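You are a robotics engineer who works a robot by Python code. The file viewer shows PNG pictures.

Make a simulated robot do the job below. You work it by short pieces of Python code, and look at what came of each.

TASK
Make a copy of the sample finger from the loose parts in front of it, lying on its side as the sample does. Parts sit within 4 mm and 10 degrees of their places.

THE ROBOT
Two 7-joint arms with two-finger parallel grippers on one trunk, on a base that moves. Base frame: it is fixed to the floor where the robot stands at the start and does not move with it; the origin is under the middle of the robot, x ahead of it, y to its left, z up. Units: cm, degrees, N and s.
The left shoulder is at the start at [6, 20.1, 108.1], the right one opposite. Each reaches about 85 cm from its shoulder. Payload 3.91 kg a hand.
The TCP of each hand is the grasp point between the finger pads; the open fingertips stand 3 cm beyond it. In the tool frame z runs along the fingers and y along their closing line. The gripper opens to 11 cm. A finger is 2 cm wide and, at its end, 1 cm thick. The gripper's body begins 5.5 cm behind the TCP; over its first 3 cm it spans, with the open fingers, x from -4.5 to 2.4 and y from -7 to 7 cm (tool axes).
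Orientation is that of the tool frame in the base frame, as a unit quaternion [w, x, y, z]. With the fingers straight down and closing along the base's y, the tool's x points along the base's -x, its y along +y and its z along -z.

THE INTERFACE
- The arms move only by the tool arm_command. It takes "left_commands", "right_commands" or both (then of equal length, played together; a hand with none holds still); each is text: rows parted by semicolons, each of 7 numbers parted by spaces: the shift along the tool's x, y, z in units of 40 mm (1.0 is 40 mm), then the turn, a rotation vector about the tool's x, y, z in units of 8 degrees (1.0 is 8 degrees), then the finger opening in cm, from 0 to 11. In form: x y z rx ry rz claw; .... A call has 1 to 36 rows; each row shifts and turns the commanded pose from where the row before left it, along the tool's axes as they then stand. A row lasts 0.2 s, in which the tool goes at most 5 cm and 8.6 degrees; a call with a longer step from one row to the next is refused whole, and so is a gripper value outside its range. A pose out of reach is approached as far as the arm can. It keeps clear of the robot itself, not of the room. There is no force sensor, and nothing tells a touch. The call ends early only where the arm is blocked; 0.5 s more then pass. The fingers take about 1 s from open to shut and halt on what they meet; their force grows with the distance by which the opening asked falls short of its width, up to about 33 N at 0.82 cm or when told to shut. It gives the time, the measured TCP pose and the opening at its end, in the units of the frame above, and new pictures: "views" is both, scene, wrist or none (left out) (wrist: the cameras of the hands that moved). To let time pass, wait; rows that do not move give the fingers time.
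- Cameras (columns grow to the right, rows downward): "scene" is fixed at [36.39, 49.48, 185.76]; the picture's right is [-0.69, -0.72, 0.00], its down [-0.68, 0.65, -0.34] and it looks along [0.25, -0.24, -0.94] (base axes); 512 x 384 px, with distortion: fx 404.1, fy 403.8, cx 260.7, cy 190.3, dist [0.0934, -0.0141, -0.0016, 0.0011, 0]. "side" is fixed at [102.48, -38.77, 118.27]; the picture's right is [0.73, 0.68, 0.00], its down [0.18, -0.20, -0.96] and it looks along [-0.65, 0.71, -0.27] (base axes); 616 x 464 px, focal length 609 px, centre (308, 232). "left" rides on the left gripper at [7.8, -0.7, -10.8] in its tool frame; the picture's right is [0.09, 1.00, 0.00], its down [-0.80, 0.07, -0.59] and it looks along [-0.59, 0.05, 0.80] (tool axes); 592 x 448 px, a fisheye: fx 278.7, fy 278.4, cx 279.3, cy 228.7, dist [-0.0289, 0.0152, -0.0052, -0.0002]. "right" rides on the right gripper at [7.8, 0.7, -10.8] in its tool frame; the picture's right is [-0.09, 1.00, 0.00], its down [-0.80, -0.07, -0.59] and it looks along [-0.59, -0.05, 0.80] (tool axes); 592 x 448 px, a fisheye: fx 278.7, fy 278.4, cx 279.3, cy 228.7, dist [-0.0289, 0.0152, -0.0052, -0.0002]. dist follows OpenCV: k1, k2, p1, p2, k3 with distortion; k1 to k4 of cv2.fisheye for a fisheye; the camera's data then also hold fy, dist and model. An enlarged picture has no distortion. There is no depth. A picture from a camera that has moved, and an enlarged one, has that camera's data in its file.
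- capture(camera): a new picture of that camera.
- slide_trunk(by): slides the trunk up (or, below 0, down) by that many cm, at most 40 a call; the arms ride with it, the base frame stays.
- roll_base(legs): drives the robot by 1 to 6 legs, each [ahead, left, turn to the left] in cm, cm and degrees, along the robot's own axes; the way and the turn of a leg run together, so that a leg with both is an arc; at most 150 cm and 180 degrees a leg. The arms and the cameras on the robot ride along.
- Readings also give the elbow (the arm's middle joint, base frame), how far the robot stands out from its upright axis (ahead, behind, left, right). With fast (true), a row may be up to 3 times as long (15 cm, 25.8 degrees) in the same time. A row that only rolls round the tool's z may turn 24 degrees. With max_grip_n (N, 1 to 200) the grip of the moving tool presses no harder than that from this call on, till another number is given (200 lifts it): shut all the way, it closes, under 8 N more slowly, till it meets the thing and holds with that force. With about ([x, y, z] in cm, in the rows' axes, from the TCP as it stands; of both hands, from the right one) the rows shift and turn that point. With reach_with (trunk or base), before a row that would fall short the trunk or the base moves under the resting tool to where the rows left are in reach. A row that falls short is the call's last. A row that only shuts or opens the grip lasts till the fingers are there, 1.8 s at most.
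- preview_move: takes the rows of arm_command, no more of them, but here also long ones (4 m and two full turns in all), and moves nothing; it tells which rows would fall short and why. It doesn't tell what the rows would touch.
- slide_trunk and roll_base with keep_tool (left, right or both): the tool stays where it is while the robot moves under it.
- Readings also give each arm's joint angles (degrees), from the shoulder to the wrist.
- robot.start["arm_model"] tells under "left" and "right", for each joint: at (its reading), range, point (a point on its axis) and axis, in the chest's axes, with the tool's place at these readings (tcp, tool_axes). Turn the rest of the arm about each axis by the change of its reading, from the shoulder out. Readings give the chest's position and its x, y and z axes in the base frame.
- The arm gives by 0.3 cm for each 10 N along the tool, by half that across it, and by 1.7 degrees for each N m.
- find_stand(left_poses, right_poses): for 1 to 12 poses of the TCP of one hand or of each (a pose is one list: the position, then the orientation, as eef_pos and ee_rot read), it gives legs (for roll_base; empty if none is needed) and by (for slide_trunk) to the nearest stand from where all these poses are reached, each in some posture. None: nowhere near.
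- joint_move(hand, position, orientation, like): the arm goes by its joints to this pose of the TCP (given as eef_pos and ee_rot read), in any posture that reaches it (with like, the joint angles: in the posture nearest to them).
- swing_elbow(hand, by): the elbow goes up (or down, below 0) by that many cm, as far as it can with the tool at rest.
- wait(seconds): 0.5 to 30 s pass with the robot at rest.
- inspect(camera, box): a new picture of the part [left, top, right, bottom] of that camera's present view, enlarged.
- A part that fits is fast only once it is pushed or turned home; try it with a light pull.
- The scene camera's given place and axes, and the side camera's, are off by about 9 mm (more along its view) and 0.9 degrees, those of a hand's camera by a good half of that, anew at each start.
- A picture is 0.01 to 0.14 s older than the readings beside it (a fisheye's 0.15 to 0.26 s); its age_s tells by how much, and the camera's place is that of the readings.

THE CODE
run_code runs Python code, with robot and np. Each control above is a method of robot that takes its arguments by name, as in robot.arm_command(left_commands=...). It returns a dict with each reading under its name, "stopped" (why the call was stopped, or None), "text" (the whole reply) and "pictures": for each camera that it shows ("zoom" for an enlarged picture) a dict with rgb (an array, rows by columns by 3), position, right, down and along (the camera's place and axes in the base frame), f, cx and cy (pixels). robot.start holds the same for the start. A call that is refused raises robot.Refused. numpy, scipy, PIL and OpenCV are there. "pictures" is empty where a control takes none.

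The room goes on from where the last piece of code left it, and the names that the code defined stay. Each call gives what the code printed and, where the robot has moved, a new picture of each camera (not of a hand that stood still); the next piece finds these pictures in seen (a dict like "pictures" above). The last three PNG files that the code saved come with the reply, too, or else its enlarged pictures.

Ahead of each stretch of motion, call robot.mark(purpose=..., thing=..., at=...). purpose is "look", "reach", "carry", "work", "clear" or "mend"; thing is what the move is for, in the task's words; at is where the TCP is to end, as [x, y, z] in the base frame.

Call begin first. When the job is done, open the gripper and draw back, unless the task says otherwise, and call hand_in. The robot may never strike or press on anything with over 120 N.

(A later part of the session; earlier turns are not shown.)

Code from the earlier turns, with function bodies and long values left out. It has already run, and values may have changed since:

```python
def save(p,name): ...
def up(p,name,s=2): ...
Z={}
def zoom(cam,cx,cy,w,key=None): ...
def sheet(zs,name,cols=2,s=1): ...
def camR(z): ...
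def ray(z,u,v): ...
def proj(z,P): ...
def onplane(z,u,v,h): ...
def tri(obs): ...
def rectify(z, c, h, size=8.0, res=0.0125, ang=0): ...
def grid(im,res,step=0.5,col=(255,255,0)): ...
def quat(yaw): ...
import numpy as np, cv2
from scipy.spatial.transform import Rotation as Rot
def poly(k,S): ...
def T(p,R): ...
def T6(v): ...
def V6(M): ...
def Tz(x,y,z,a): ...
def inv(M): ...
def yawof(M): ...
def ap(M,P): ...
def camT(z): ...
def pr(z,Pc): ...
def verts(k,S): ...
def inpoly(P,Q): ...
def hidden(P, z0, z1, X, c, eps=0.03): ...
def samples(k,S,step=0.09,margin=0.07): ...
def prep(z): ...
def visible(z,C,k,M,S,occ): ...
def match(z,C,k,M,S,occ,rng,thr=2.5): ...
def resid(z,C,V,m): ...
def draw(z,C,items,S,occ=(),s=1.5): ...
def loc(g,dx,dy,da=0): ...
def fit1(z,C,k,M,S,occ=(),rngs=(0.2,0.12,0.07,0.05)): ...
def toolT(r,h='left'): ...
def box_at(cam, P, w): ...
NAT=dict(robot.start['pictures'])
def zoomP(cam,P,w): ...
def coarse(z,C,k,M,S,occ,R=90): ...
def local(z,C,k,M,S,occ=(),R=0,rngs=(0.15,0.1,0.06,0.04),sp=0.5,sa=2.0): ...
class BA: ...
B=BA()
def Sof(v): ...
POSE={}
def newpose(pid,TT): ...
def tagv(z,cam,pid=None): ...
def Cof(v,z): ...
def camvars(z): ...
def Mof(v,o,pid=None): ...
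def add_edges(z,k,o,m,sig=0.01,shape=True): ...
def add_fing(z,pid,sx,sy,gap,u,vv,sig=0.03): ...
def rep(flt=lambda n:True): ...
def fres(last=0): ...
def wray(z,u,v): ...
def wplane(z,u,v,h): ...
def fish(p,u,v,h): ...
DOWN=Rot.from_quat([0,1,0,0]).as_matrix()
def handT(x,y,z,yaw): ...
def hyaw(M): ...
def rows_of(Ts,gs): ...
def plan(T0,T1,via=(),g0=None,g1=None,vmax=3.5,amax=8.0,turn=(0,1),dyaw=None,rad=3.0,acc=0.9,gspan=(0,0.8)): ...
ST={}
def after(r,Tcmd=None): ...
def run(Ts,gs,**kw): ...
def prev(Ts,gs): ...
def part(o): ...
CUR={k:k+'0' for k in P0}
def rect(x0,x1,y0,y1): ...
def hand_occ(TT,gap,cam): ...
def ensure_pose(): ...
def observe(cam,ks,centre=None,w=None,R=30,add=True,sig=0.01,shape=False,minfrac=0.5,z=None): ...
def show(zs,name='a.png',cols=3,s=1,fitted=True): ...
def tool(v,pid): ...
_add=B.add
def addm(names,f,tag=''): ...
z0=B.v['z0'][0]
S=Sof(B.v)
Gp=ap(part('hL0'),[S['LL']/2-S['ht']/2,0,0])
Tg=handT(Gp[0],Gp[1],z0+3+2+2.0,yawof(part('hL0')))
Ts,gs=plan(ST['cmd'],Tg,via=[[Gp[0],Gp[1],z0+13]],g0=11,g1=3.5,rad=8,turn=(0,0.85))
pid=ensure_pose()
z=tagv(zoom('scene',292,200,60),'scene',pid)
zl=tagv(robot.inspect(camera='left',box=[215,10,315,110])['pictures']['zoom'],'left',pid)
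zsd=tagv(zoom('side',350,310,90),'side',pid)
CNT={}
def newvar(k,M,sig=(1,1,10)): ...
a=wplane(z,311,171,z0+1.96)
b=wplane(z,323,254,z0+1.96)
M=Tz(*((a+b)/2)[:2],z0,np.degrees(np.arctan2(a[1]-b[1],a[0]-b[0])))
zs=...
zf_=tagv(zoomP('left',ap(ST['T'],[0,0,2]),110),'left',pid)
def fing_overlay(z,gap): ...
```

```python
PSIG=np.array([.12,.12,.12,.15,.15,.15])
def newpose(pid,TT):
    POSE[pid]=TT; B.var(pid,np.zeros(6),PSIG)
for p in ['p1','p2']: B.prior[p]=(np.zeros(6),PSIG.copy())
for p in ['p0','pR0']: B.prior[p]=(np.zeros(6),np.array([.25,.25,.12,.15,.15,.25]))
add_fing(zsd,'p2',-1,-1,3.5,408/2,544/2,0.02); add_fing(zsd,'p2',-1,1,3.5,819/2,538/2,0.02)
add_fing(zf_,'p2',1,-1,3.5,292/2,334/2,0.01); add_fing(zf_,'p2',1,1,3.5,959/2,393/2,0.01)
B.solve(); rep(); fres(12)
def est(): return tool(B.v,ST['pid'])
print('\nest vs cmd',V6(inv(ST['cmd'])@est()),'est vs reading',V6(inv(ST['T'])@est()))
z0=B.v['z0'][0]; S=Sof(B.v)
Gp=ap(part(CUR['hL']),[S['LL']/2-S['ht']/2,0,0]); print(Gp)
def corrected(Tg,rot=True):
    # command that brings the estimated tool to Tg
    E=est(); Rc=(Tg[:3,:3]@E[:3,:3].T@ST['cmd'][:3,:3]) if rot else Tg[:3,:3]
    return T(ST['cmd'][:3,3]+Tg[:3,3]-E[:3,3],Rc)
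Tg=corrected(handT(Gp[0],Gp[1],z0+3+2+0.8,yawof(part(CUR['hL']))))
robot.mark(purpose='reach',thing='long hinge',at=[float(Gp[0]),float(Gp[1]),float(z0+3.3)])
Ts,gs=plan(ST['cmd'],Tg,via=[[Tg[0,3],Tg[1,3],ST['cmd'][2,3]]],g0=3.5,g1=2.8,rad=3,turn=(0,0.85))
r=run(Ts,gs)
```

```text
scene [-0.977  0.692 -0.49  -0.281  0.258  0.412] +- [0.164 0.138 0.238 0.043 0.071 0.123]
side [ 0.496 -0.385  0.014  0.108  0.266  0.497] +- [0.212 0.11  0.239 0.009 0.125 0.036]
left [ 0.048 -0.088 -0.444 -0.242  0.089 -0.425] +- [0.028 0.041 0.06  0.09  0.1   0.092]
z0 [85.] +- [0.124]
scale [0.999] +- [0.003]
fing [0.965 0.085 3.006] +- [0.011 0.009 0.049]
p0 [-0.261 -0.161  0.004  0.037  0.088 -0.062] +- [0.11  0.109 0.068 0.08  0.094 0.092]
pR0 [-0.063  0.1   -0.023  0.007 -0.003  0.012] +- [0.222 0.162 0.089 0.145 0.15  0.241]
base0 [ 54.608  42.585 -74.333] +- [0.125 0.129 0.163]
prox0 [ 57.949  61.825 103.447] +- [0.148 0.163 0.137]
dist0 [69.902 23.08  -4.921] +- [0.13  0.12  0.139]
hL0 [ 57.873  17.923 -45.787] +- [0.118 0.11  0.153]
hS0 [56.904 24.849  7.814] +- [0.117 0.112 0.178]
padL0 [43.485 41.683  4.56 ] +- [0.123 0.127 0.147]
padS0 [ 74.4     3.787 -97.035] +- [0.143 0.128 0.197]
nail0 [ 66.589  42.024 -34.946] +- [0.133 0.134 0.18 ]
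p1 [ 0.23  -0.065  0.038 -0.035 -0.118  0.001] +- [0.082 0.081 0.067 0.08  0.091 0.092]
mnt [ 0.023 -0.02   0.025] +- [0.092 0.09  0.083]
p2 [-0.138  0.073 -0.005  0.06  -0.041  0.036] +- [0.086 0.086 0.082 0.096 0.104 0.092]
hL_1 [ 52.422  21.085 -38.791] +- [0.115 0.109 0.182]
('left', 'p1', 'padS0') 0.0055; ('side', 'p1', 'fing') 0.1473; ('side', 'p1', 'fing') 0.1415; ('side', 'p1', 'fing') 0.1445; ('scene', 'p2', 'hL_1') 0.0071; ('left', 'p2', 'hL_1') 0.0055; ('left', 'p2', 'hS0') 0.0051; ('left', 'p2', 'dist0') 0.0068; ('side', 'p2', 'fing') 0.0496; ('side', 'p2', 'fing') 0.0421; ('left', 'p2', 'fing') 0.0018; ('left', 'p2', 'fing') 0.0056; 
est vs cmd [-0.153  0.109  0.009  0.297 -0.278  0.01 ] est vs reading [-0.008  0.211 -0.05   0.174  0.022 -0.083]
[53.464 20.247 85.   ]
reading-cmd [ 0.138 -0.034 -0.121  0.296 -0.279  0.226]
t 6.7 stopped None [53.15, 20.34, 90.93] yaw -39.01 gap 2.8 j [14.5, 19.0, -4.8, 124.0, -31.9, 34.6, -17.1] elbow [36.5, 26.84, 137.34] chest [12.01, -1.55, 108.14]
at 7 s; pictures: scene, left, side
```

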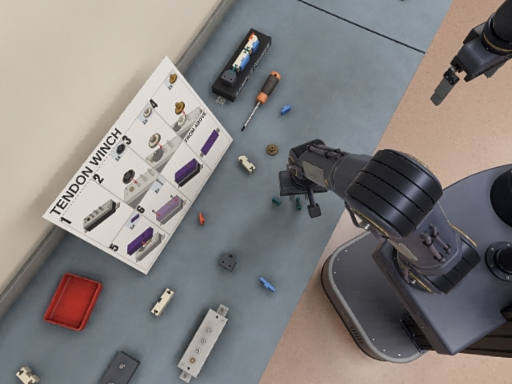

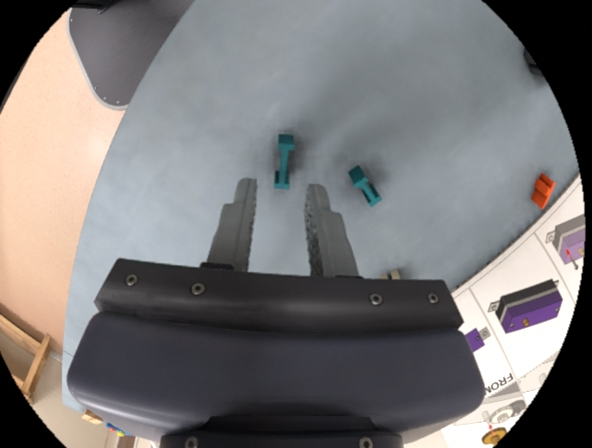

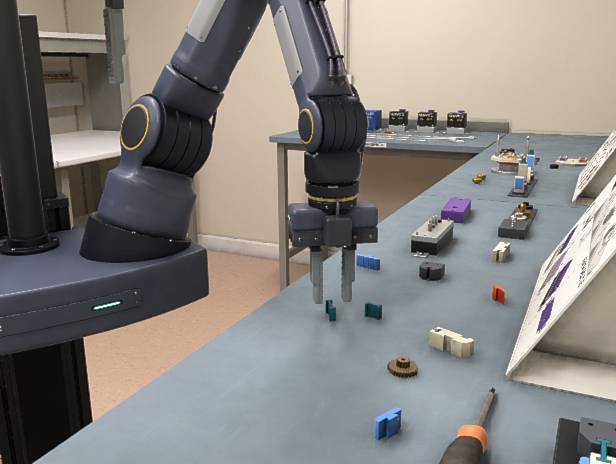

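```python
zs=[observe('left',['hL'],R=50,w=100),observe('left',['hS'],R=50,w=90),observe('side',['hL','hS'],R=20,w=100,centre=ap(ST['T'],[0,1,3.5]))]
B.solve(); rep(lambda n:n in('left','z0','scale','mnt','p2','p3','hL_1','fing')); show(zs,'a.png',2)
print('est vs cmd',V6(inv(ST['cmd'])@est()),'est vs reading',V6(inv(ST['T'])@est()))
print('hL in tool',V6(inv(est())@part(CUR['hL'])@T(np.array([1.34,0,0]),DOWN)))
sheet([fing_overlay(zs[2],2.8)],'c.png',1)
print(robot.capture(camera='left')['pictures']['left']['position'],NAT['left']['position'],seen['left']['position'], r.get('pictures'))
```

```text
cam-derived vs reading [-0.043  0.12   0.063 -0.026  0.175 -0.167]
left hL n 197 frac 0.99 med 0.0063 shift(cam) [ 0.045 -0.427  0.187] 
left hS n 159 frac 0.97 med 0.0040 shift(cam) [ 0.011 -0.418  0.116] 
side hL n 158 frac 0.89 med 0.0050 shift(cam) [ 0.007 -0.004  0.037] 
side hS n 163 frac 0.99 med 0.0062 shift(cam) [0.032 0.035 0.291] 
left [ 0.047 -0.097 -0.485 -0.291  0.093 -0.421] +- [0.027 0.04  0.057 0.086 0.096 0.091]
z0 [84.882] +- [0.116]
scale [1.003] +- [0.003]
fing [0.967 0.092 3.006] +- [0.011 0.009 0.049]
mnt [0.012 0.014 0.004] +- [0.092 0.088 0.083]
p2 [-0.087  0.077  0.127  0.057 -0.029  0.048] +- [0.072 0.072 0.068 0.093 0.102 0.081]
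hL_1 [ 52.407  21.152 -38.757] +- [0.107 0.103 0.148]
p3 [-0.152 -0.016 -0.285 -0.031 -0.11   0.008] +- [0.068 0.067 0.069 0.115 0.132 0.093]
est vs cmd [-0.046  0.085 -0.338  0.239 -0.213  0.067] est vs reading [-0.184  0.118 -0.217 -0.057  0.065 -0.159]
hL in tool [-0.074  0.044  6.264  0.057 -0.065 -0.091]
(1,1),(1,-1),(-1,1),(-1,-1) x2 [[653.9, 365.9], [389.0, 383.0], [690.4, 430.3], [419.7, 448.1]]
[ 46.65  24.63 101.8 ] [ 46.65  24.63 101.8 ] [ 46.65  24.63 101.8 ] {}
at 7 s; pictures: a.png, c.png
```

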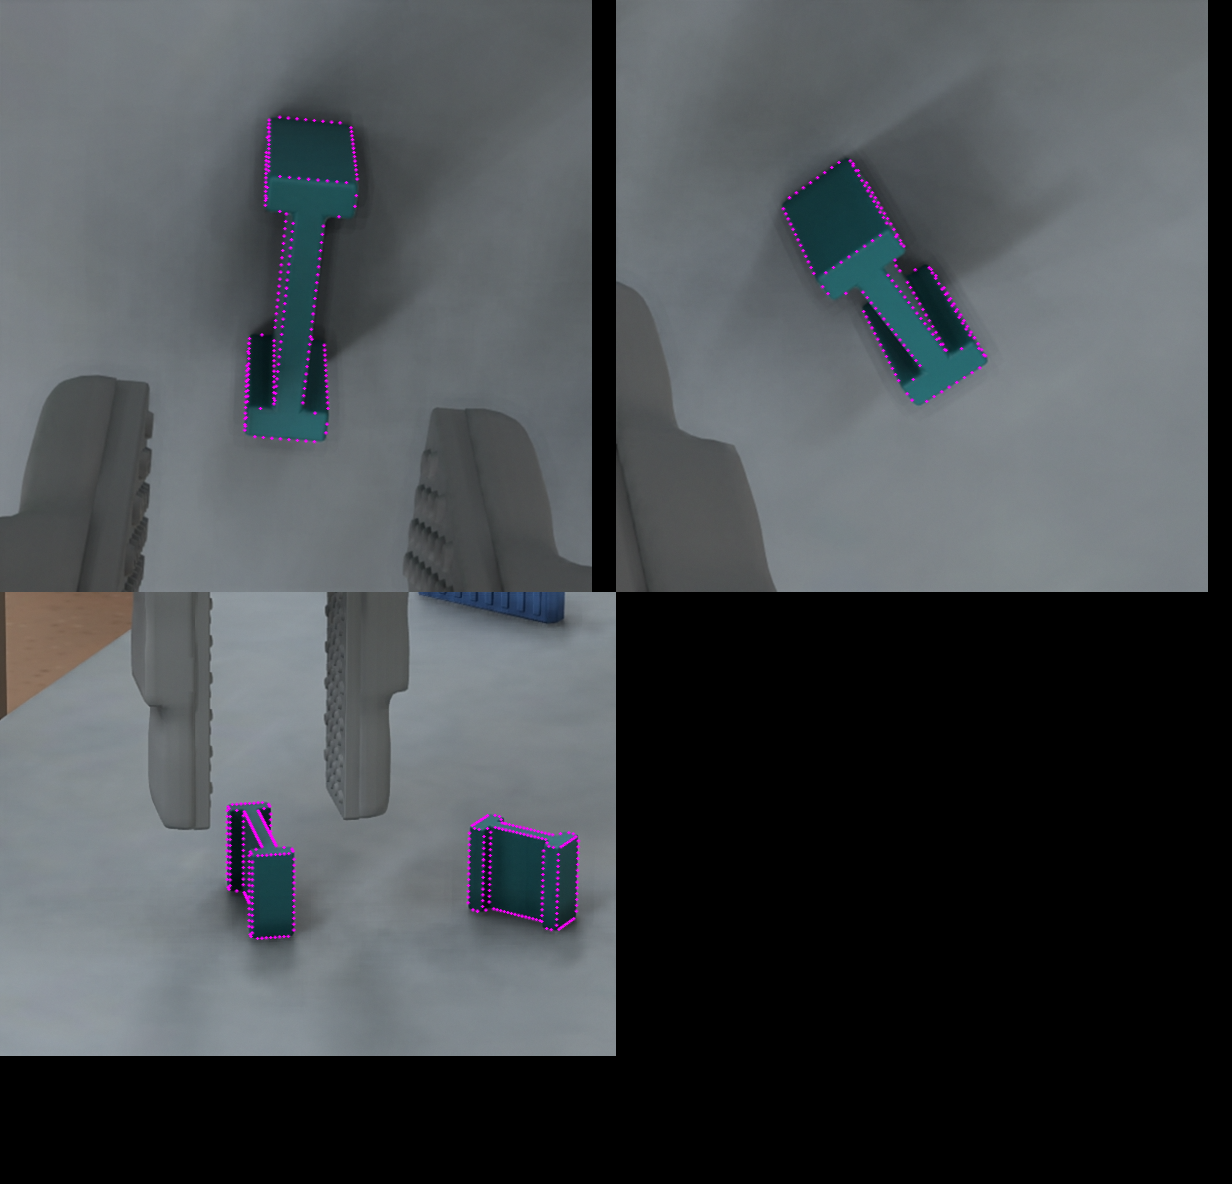

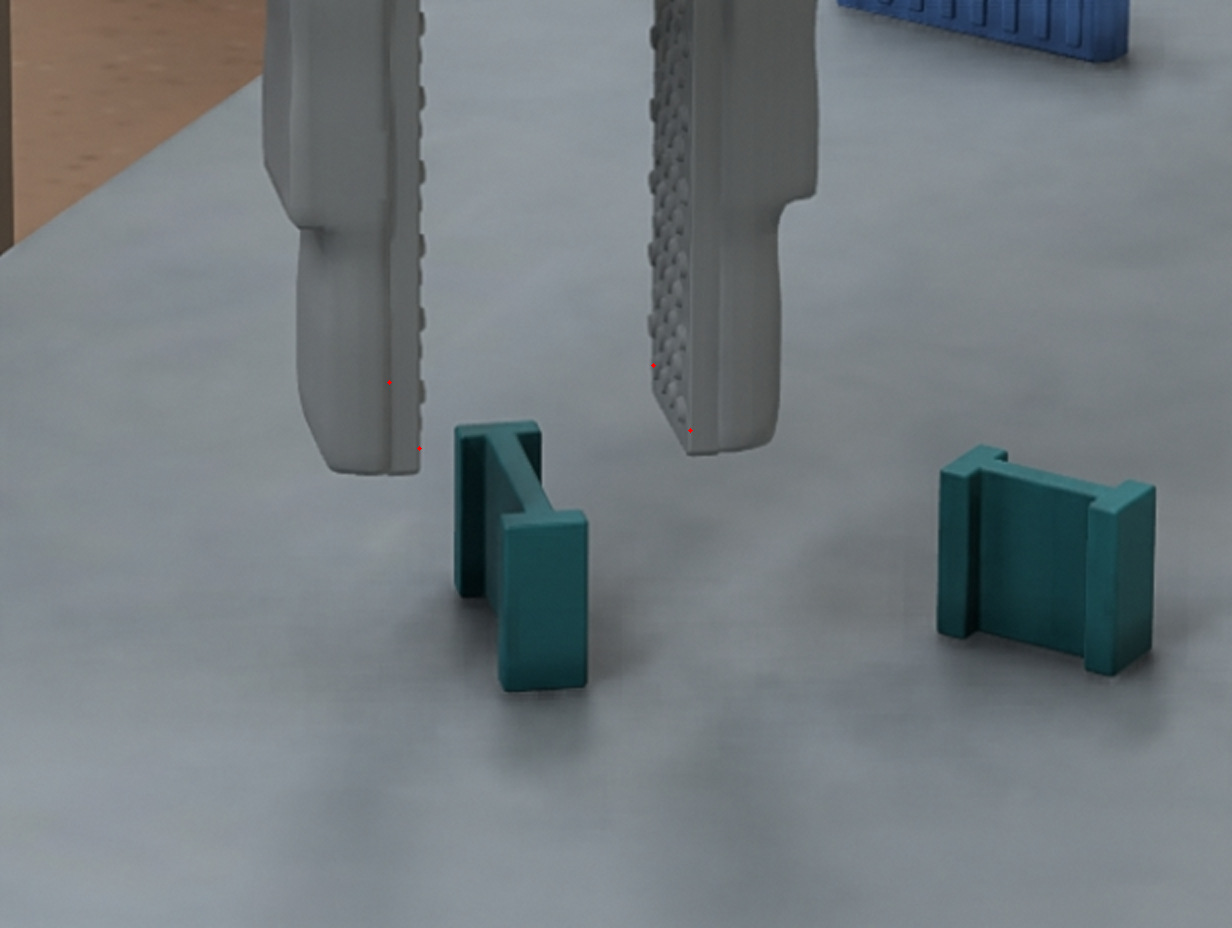

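```python
old=zs[0]; oldE=est().copy()
bx=[230,120,330,220]
a=robot.inspect(camera='left',box=bx)['pictures']['zoom']
r=robot.wait(seconds=0.5); after(r,ST['cmd'])
b=robot.inspect(camera='left',box=bx)['pictures']['zoom']
print(a['position'],b['position'],a['age_s'],b['age_s'])
ga,gb=[cv2.cvtColor(np.asarray(q['rgb']).astype(np.uint8),cv2.COLOR_RGB2GRAY).astype(np.float32) for q in (a,b)]
print(cv2.phaseCorrelate(ga[50:330,200:450],gb[50:330,200:450]))
sheet([a,b,np.clip(128+4*(ga-gb),0,255).astype(np.uint8)],'a.png',3)
```

```text
reading-cmd [ 0.154 -0.046 -0.151  0.296 -0.279  0.226]
t 7.2 stopped None [53.13, 20.34, 90.96] yaw -39.01 gap 2.8 j [14.5, 18.9, -4.8, 124.0, -31.9, 34.6, -17.1] elbow [36.5, 26.84, 137.34] chest [12.0, -1.55, 108.14]
[ 46.65  24.63 101.8 ] [ 46.64  24.62 101.82] 0.252 0.23
((-0.06892398444495029, 0.09952347290314378), 0.2356326191160414)
at 7 s; pictures: scene, side, a.png
```

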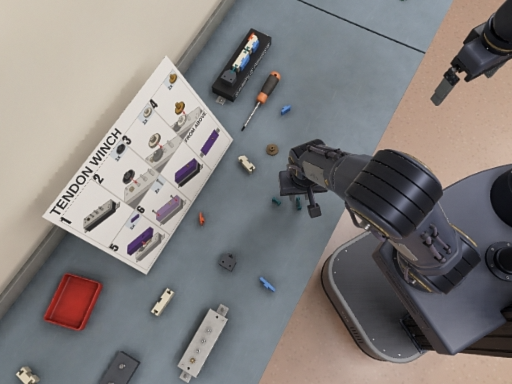

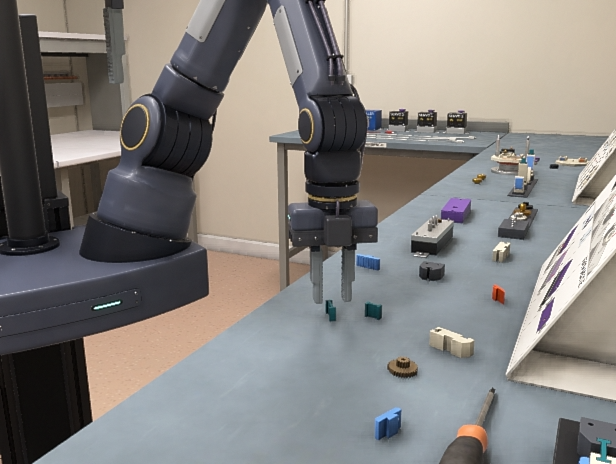

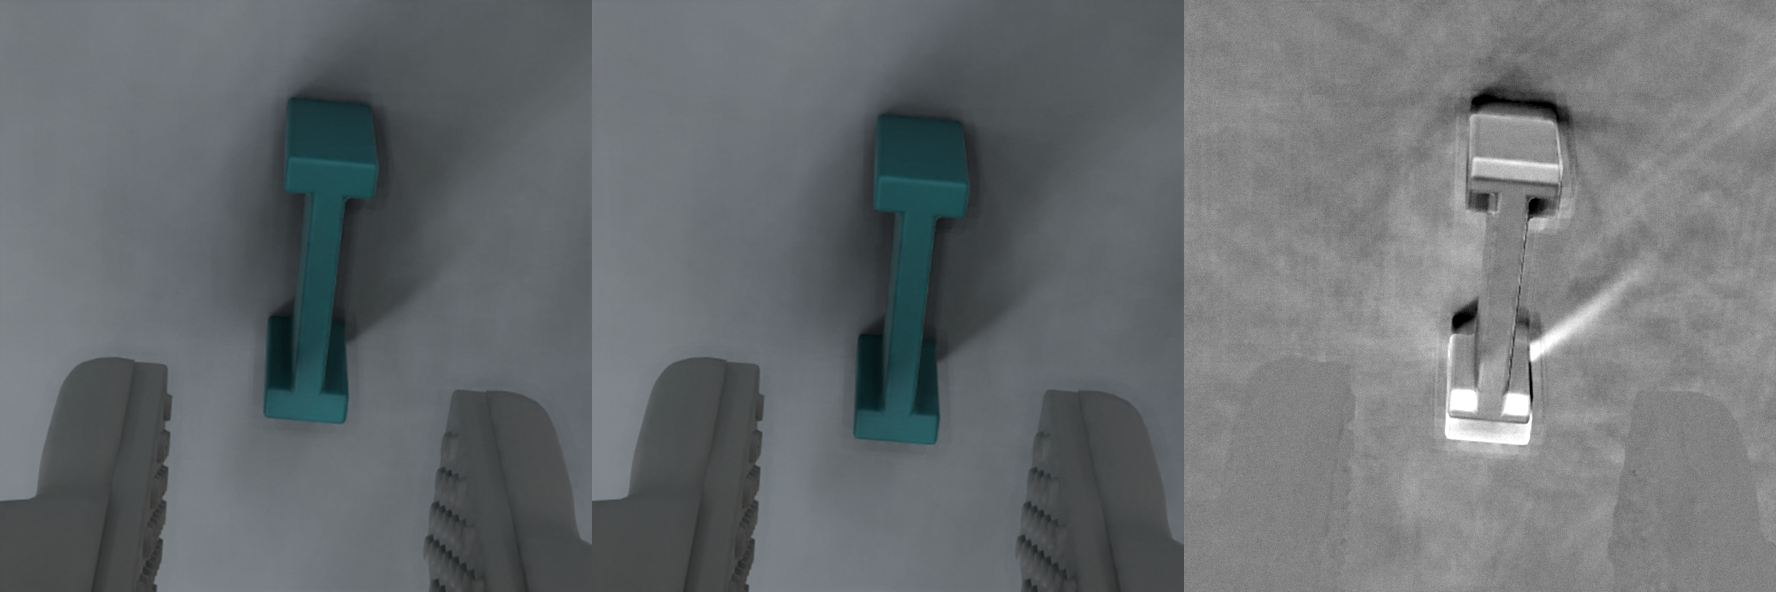

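```python
B.fac=[f for f in B.fac if not(f[2][0]=='side' and f[2][1] in('p1','p2') and f[2][2]=='fing')]
newpose('p101',POSE['p1']); newpose('p102',POSE['p2'])
for p in ['p1','p2','p3']: B.prior[p]=(np.zeros(6),np.array([.5,.5,.5,.25,.25,.3]))
z=Z['sdL1']; add_fing(z,'p101',-1,-1,11,273/2,629/2,0.08); add_fing(z,'p101',1,1,11,802/2,599/2,0.08)
z=Z['sdL2']; add_fing(z,'p102',-1,-1,3.5,408/2,544/2,0.08); add_fing(z,'p102',-1,1,3.5,819/2,538/2,0.08)
zs=[observe('left',['hL'],R=50,w=100),observe('left',['hS'],R=50,w=90),observe('side',['hL','hS'],R=20,w=100,centre=ap(ST['T'],[0,1,3.5])),observe('left',['nail'],R=50,w=70)]
B.solve(); rep(); 
print('est vs cmd',V6(inv(ST['cmd'])@est()),'est vs reading',V6(inv(ST['T'])@est()))
print('hL in tool',V6(inv(est())@part(CUR['hL'])@T(np.array([1.34,0,0]),DOWN)))
sheet([fing_overlay(zs[2],2.8)],'c.png',1)
```

```text
cam-derived vs reading [-0.057  0.119  0.073 -0.031  0.175 -0.164]
left hL n 195 frac 0.99 med 0.0063 shift(cam) [-0.003 -0.004 -0.188] 
left hS n 156 frac 0.95 med 0.0040 shift(cam) [-0.028 -0.015 -0.202] 
side hL n 154 frac 0.87 med 0.0055 shift(cam) [-0.002 -0.01  -0.037] 
side hS n 163 frac 0.99 med 0.0069 shift(cam) [0.03  0.034 0.272] 
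left nail n 130 frac 0.78 med 0.0097 shift(cam) [-0.167 -0.005 -0.249] 
scene [-0.914  0.797 -0.707 -0.273  0.231  0.407] +- [0.164 0.149 0.242 0.042 0.071 0.124]
side [ 0.453 -0.38  -0.086  0.106  0.258  0.485] +- [0.211 0.106 0.237 0.009 0.126 0.036]
left [ 0.044 -0.108 -0.463 -0.309  0.088 -0.399] +- [0.029 0.042 0.061 0.097 0.102 0.093]
z0 [84.95] +- [0.119]
scale [1.003] +- [0.003]
fing [0.97  0.088 3.006] +- [0.012 0.01  0.049]
p0 [-0.065 -0.07  -0.021  0.057  0.127 -0.1  ] +- [0.121 0.12  0.069 0.082 0.099 0.097]
pR0 [-0.026  0.024 -0.034  0.008 -0.002  0.017] +- [0.222 0.161 0.089 0.145 0.15  0.241]
base0 [ 54.52   42.663 -74.312] +- [0.129 0.134 0.165]
prox0 [ 57.865  61.95  103.456] +- [0.153 0.168 0.139]
dist0 [69.851 23.118 -4.918] +- [0.131 0.125 0.141]
hL0 [ 57.797  17.948 -45.772] +- [0.12  0.115 0.155]
hS0 [56.825 24.888  7.806] +- [0.12  0.117 0.155]
padL0 [43.372 41.756  4.583] +- [0.129 0.132 0.149]
padS0 [ 74.366   3.78  -97.029] +- [0.142 0.132 0.198]
nail0 [ 66.53   42.107 -35.013] +- [0.136 0.14  0.177]
p1 [ 0.392 -0.029  0.008 -0.038 -0.088 -0.033] +- [0.095 0.085 0.071 0.083 0.101 0.097]
mnt [-0.006 -0.043  0.033] +- [0.092 0.091 0.083]
p2 [-0.042  0.059  0.049 -0.036  0.037  0.011] +- [0.098 0.075 0.073 0.122 0.127 0.098]
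hL_1 [ 52.337  21.121 -38.733] +- [0.118 0.114 0.146]
p3 [-0.086 -0.023 -0.394 -0.014 -0.205 -0.029] +- [0.096 0.07  0.074 0.147 0.185 0.117]
p101 [ 0.021 -0.034  0.087 -0.002  0.003 -0.002] +- [0.107 0.095 0.074 0.145 0.15  0.148]
p102 [-0.009 -0.012  0.021  0.001 -0.     0.001] +- [0.115 0.08  0.089 0.149 0.15  0.15 ]
p4 [-0.02   0.    -0.02  -0.005 -0.096  0.023] +- [0.094 0.07  0.072 0.085 0.119 0.097]
est vs cmd [ 0.07   0.029 -0.064  0.26  -0.199  0.085] est vs reading [-0.083  0.076  0.087 -0.036  0.079 -0.141]
hL in tool [-0.158  0.034  5.923  0.036 -0.079 -0.132]
(1,1),(1,-1),(-1,1),(-1,-1) x2 [[656.9, 402.7], [393.1, 419.7], [693.3, 467.9], [423.7, 485.6]]
at 7 s; pictures: c.png
```

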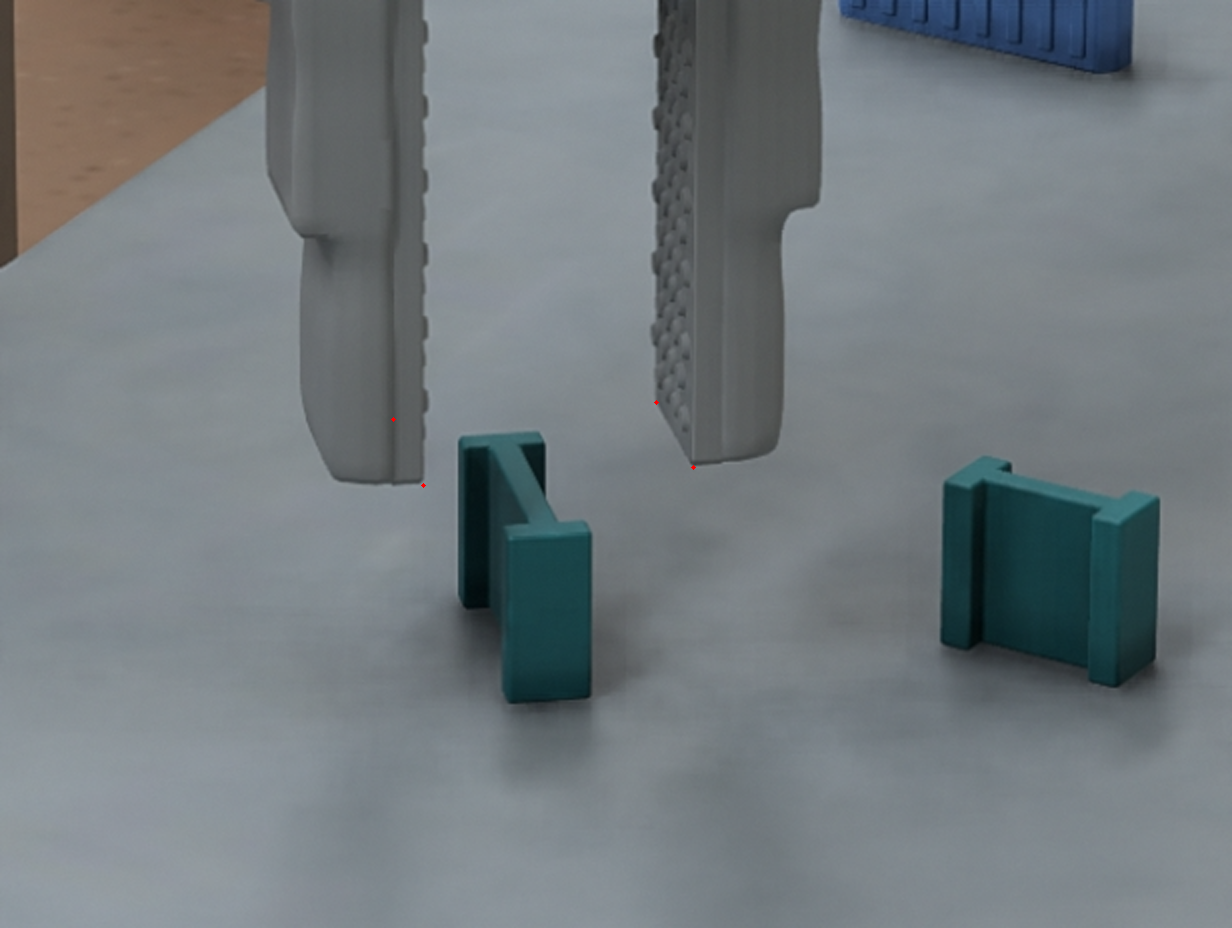

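```python
add_fing(zs[2],'p4',-1,-1,2.8,423.5/2,482/2,0.02); add_fing(zs[2],'p4',-1,1,2.8,693.3/2,464/2,0.02)
PSIG=np.array([.08,.08,.08,.12,.12,.12])
B.solve(); z0=B.v['z0'][0]; S=Sof(B.v); print(z0)
def go(Tg,via=(),g=None,settle=2,tail=(),kw={},**k):
    g=ST['g'] if g is None else g
    Ts,gs=plan(ST['cmd'],Tg,via=via,g0=ST['g'],g1=g,**k)
    for t in list(tail)+[None]*settle:
        Ts.append(Ts[-1]); gs.append(gs[-1] if t is None else t)
    return run(Ts,gs,**kw)
def gripT(k,dx,dy,tip,flip=0):
    M=part(CUR[k]); p=ap(M,[dx,dy,tip+3]); return handT(*p,yawof(M)+flip)
Tg=corrected(gripT('hL',S['LL']/2-S['ht']/2,0,0.35))
r=go(Tg,g=2.2,vmax=1.2,acc=0.6,tail=[None,0.0],settle=2,kw=dict(max_grip_n=10))
def hold(k):
    pid=ensure_pose(); CNT[k]=CNT.get(k,0)+1; n='held_%s_%d'%(k,CNT[k])
    X=inv(tool(B.v,pid))@part(CUR[k]); HELD[n]=X; B.var(n,np.zeros(6),[.3,.3,.1,1.0,1.0,4]); CUR[k]=n
HELD={}
def Mof(v,o,pid=None):
    x=v[o]
    if o.startswith('held'): return tool(v,pid or ST['pid'])@HELD[o]@T6(x)
    return Tz(x[0],x[1],v['z0'][0],x[2])
hold('hL')
zs=[observe('left',['hL'],R=40,w=100),observe('left',['hS'],R=50,w=90),observe('side',['hL','hS'],R=15,w=100)]
def solve_recent(it=5):
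    live=set(CUR.values())|{ST['pid']}
    B.solve(free=lambda n:n in live,it=it)
solve_recent(); show(zs,'a.png',2)
print('held',B.v[CUR['hL']],V6(HELD[CUR['hL']]@T6(B.v[CUR['hL']])@T(np.array([1.34,0,0]),DOWN)),'world',V6(part(CUR['hL'])))
print('est vs cmd',V6(inv(ST['cmd'])@est()))
```

```text
84.9278950203777
reading-cmd [ 0.085 -0.202 -0.168  0.169  0.195 -0.002]
t 10.0 stopped None [53.24, 20.1, 88.37] yaw -38.64 gap 0.88 j [13.9, 23.9, -6.7, 124.0, -34.6, 30.0, -13.7] elbow [39.15, 26.48, 135.93] chest [12.0, -1.55, 108.14]
cam-derived vs reading [-0.084  0.191  0.107 -0.075  0.112 -0.051]
left hL n 164 frac 0.99 med 0.0036 shift(cam) [-0.156 -0.102 -0.113] 
left hS n 161 frac 0.99 med 0.0041 shift(cam) [ 0.064 -0.03  -0.121] 
side hL n 35 frac 0.95 med 0.0020 shift(cam) [-0.27  -0.    -0.004] 
side hS n 156 frac 0.95 med 0.0050 shift(cam) [0.02  0.025 0.194] 
held [-0.114 -0.17   0.011 -0.091 -0.245  3.195] [ 0.168 -0.023  3.287  0.283 -0.752 -3.052] world [ 52.133  20.946  84.938  -0.164  -0.271 -35.523]
est vs cmd [-0.055 -0.149 -0.028  0.065  0.248 -0.072]
at 10 s; pictures: scene, left, side, a.png
```

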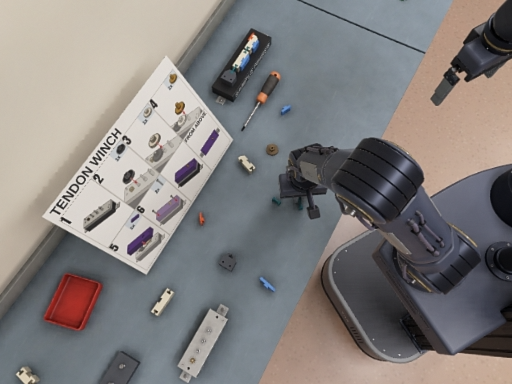

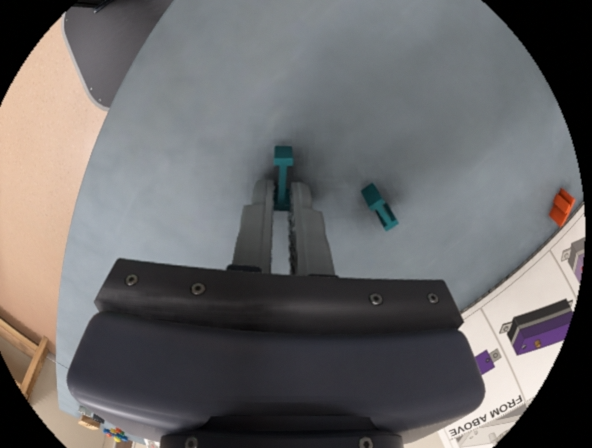

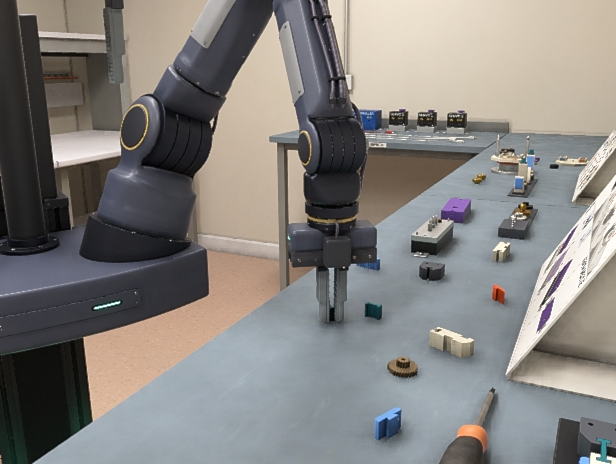

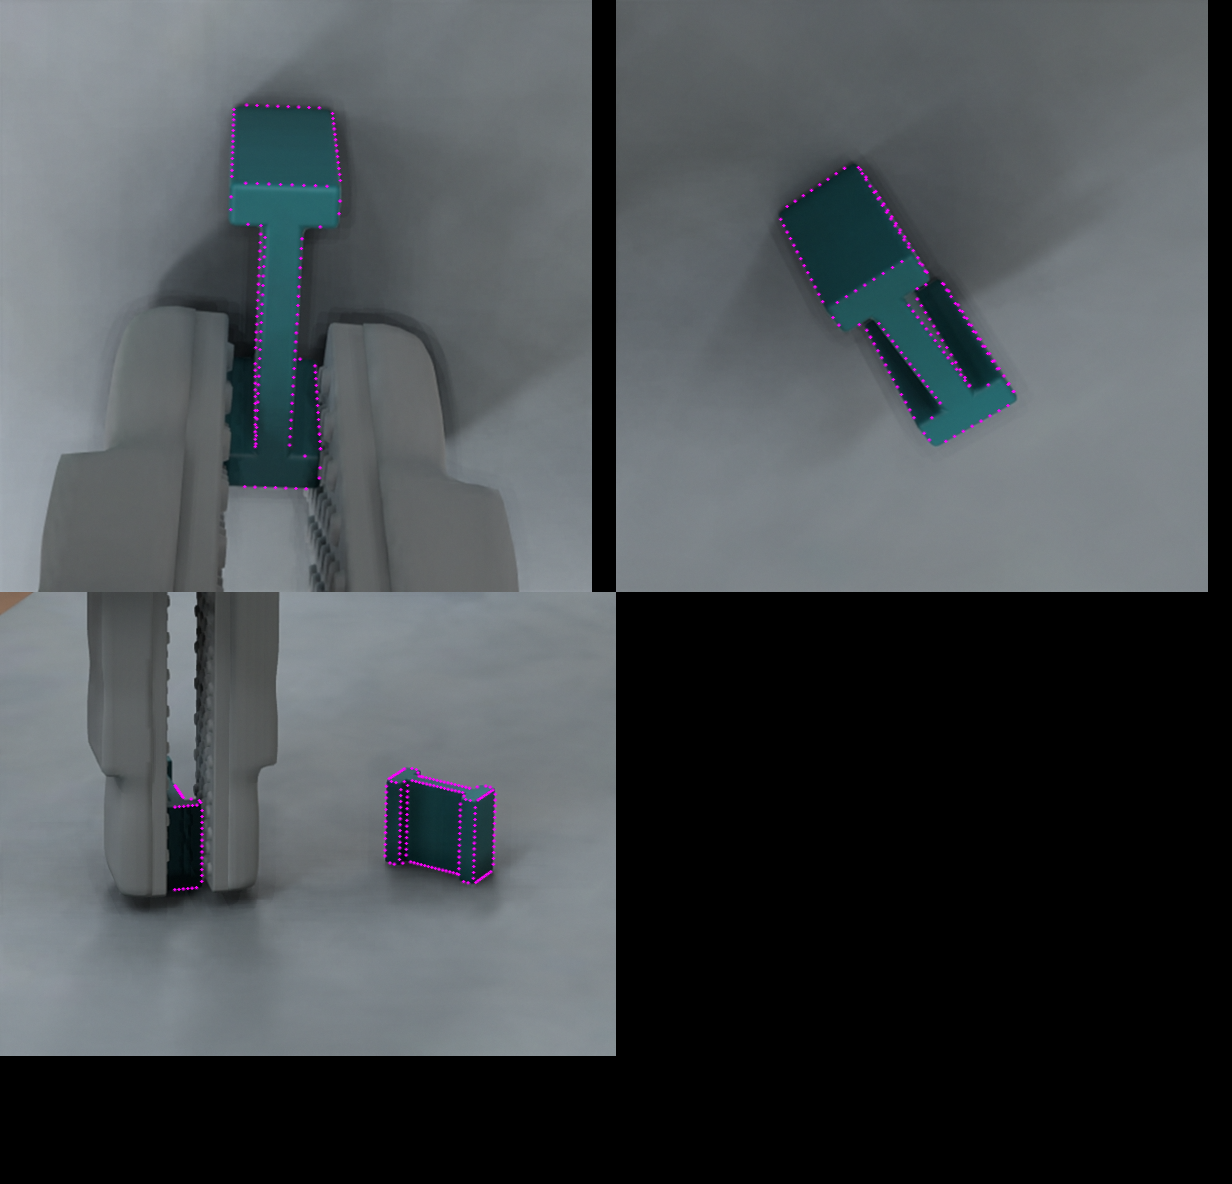

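```python
def heldX(k): return HELD[CUR[k]]@T6(B.v[CUR[k]])
def seat(k):
    S=Sof(B.v); sc_=(S['nd']+S['sd'])/2; gp=0.045
    if k=='hL': return part(CUR['base'])@Tz(-sc_+S['LL']/2-S['ht']/2,0,0,0)
    if k=='prox': return part(CUR['hL'])@Tz(S['LL']/2-S['ht']/2-sc_+S['pL']/2,0,0,0)
    if k=='hS': return part(CUR['prox'])@Tz(S['pL']/2-sc_+S['LS']/2-S['ht']/2,0,0,0)
    if k=='dist': return part(CUR['hS'])@Tz(S['LS']/2-S['ht']/2-sc_+S['dp'],0,0,0)
    if k=='padL': return part(CUR['prox'])@Tz(0,-S['w']-gp,0,0)
    if k=='padS': return part(CUR['dist'])@Tz(0,-S['w']-gp,0,0)
    if k=='nail': return part(CUR['dist'])@Tz(S['dn']-S['dp'],S['w']+gp,0,0)
def toolfor(k,up,M=None): return (seat(k) if M is None else M)@Tz(0,0,up,0)@inv(heldX(k))
def lvl(M): return handT(*M[:3,3],hyaw(M))
ERR=[]
def err(): 
    e=np.r_[est()[:3,3]-ST['cmd'][:3,3],np.degrees(Rot.from_matrix(est()[:3,:3]@ST['cmd'][:3,:3].T).as_rotvec())]
    ERR.append((ST['pid'],e,ST['r']['left_joint angles'])); print('est-cmd (world)',e)
err()
Tg=corrected(lvl(toolfor('hL',S['h']+0.6)))
robot.mark(purpose='carry',thing='long hinge',at=[float(x) for x in toolfor('hL',0)[:3,3]])
c=ST['cmd'][:3,3]; zt=Tg[2,3]+3.0
r=go(Tg,via=[[c[0],c[1],zt],[Tg[0,3],Tg[1,3],zt]],rad=2.2,turn=(0.12,0.85),vmax=3.0)
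zs=[observe('left',['hL','base'],R=40,w=130),observe('side',['hL','base'],R=25,w=70),observe('left',['padL'],R=50,w=100),observe('scene',['base'],R=10)]
solve_recent(); show(zs,'a.png',2); err()
def rel(k,M=None):
    D=inv(seat(k) if M is None else M)@part(CUR[k]); print(k,'vs seat',V6(D)); return D
D=rel('hL'); print('head',ap(D,[-1.34,0,0])-[-1.34,0,0])
```

```text
est-cmd (world) [-0.05  -0.15   0.027  0.104  0.233  0.074]
reading-cmd [-0.125 -0.247  0.103  0.172  0.015  0.224]
t 13.2 stopped None [54.98, 40.46, 90.64] yaw -77.66 gap 0.88 j [46.7, 21.1, -2.7, 103.7, -17.9, 41.4, -99.9] elbow [35.79, 32.66, 135.01] chest [12.0, -1.5, 108.14]
cam-derived vs reading [-0.081  0.187 -0.078  0.014 -0.201 -0.087]
left hL n 147 frac 0.89 med 0.0068 shift(cam) [-0.004 -0.004  0.015] 
left base n 224 frac 0.99 med 0.0046 shift(cam) [-0.015  0.163  0.039] 
side hL hidden
side base n 185 frac 0.90 med 0.0060 shift(cam) [-0.072 -0.028 -0.367] 
left padL n 226 frac 0.93 med 0.0056 shift(cam) [-0.039  0.139  0.067] 
scene base hidden
est-cmd (world) [-0.064 -0.063 -0.12  -0.255  0.22  -0.041]
hL vs seat [-0.022 -0.023  2.38  -0.726 -1.115 -0.05 ]
head [-0.022 -0.022  2.354]
at 13 s; pictures: scene, left, side, a.png
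```

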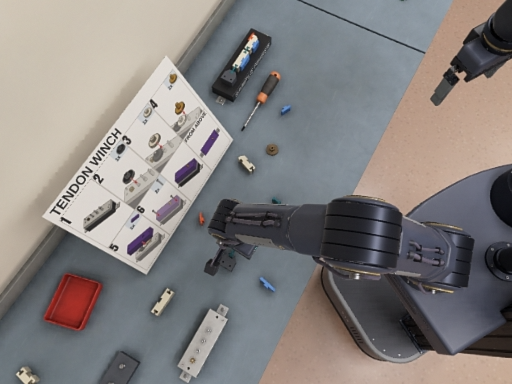

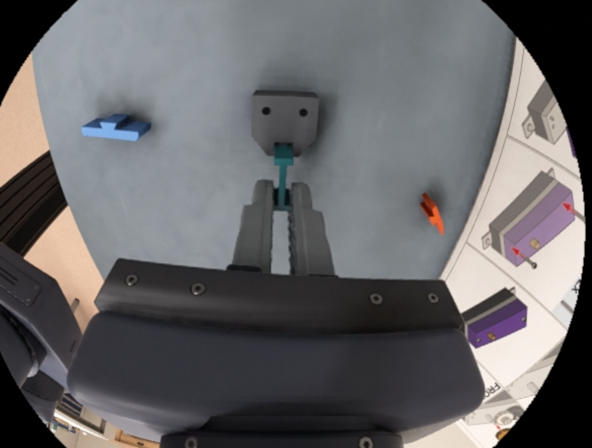

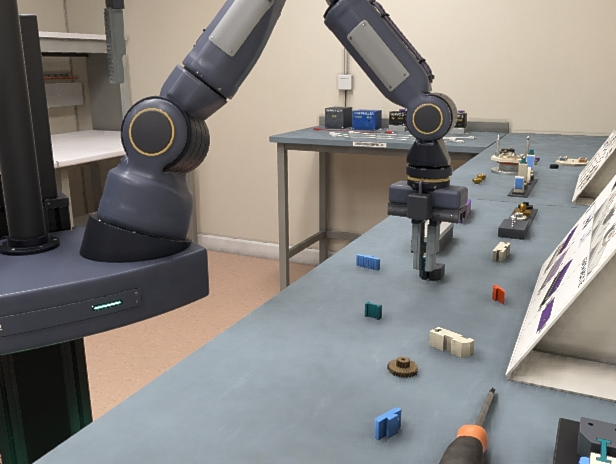

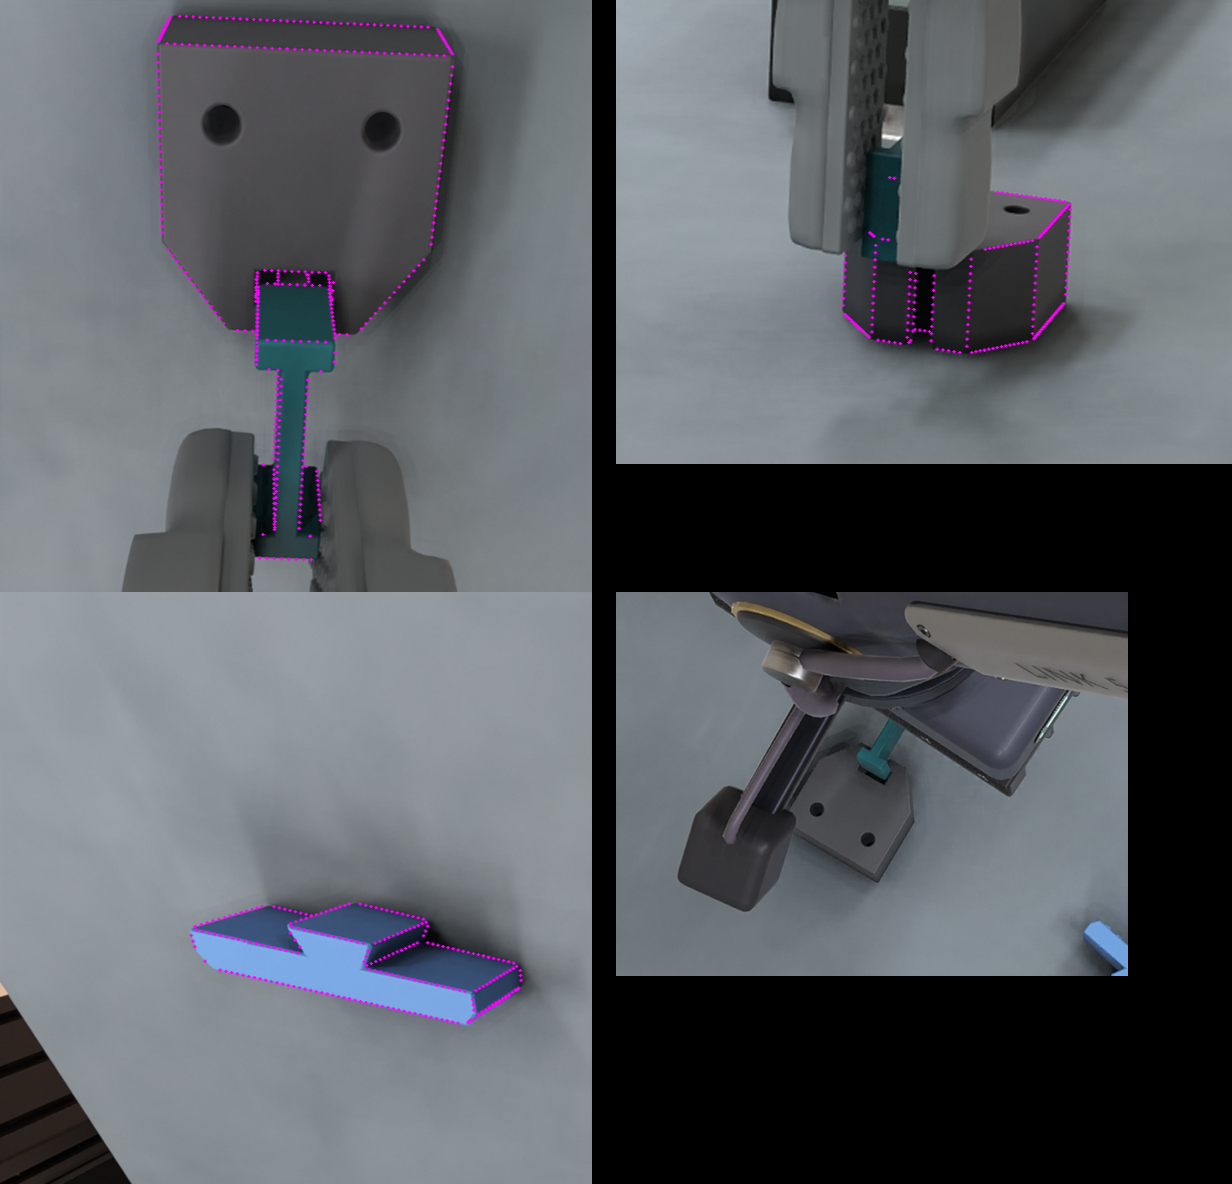

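```python
_ho=hand_occ
def hand_occ(TT,gap,cam):
    g=gap/2
    oc=[(rect(-1.04,1.04,g+0.02,g+1.15),0,3.04,TT),(rect(-1.04,1.04,-g-1.15,-g-0.02),0,3.04,TT),
        (rect(-1.08,1.08,g+0.02,g+1.7),-5.5,0.1,TT),(rect(-1.08,1.08,-g-1.7,-g-0.02),-5.5,0.1,TT),(rect(-4.5,2.5,-7.2,7.2),-12,-5.4,TT)]
    if cam=='scene': oc+=[(rect(6.6,10.8,-2.9,1.4),-14.5,-10,TT),(rect(0,8,-1.5,0.5),-15,-12,TT),(rect(-4,4,-4.5,4.5),-24,-12,TT)]
    return oc
z=observe('scene',['hL','base'],R=0,w=45,minfrac=0.4)
zl=observe('left',['hL','base'],R=0,w=60,centre=ap(part(CUR['hL']),[-1.2,0,0.3]),add=False)
B.solve(it=4); rep(lambda n:n in('left','z0','scale','mnt','scene','side','fing',ST['pid'],CUR['hL'],'base0'))
show([z,zl],'a.png',2,1.5); err(); D=rel('hL'); print('head',ap(D,[-1.34,0,0])-[-1.34,0,0]); fres(8)
```

```text
scene hL n 58 frac 0.91 med 0.0051 shift(cam) [ 0.097 -0.017  0.033] 
scene base n 137 frac 0.86 med 0.0040 shift(cam) [-0.014  0.014  0.182] 
left hL n 83 frac 0.99 med 0.0030 shift(cam) [-0.007  0.11  -0.345] 
left base n 95 frac 1.00 med 0.0028 shift(cam) [ 0.001  0.015 -0.064] 
scene [-0.961  0.842 -0.655 -0.251  0.275  0.404] +- [0.137 0.113 0.205 0.041 0.064 0.106]
side [ 0.421 -0.391 -0.021  0.11   0.264  0.487] +- [0.173 0.094 0.183 0.009 0.108 0.031]
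left [ 0.066 -0.077 -0.44  -0.211  0.013 -0.423] +- [0.025 0.036 0.05  0.083 0.088 0.086]
z0 [84.978] +- [0.101]
scale [1.002] +- [0.002]
fing [0.968 0.084 2.996] +- [0.011 0.008 0.044]
base0 [ 54.499  42.627 -74.244] +- [0.092 0.088 0.134]
mnt [ 0.025 -0.096  0.026] +- [0.076 0.077 0.082]
held_hL_2 [-0.063 -0.17  -0.041 -0.448 -0.36   3.5  ] +- [0.015 0.008 0.048 0.158 0.192 0.15 ]
p6 [ 0.059  0.021  0.099  0.07   0.217 -0.002] +- [0.063 0.062 0.045 0.093 0.098 0.074]
est-cmd (world) [-0.104 -0.151 -0.149 -0.024  0.257 -0.136]
hL vs seat [ 0.057 -0.035  2.254 -0.87  -1.052  0.029]
head [ 0.057 -0.036  2.23 ]
('side', 'p5', 'held_hL_2') 0.0042; ('side', 'p5', 'hS0') 0.0051; ('left', 'p6', 'held_hL_2') 0.0083; ('left', 'p6', 'base0') 0.0103; ('side', 'p6', 'base0') 0.008; ('left', 'p6', 'padL0') 0.0052; ('scene', 'p6', 'held_hL_2') 0.0087; ('scene', 'p6', 'base0') 0.0086;
at 13 s; pictures: a.png
```

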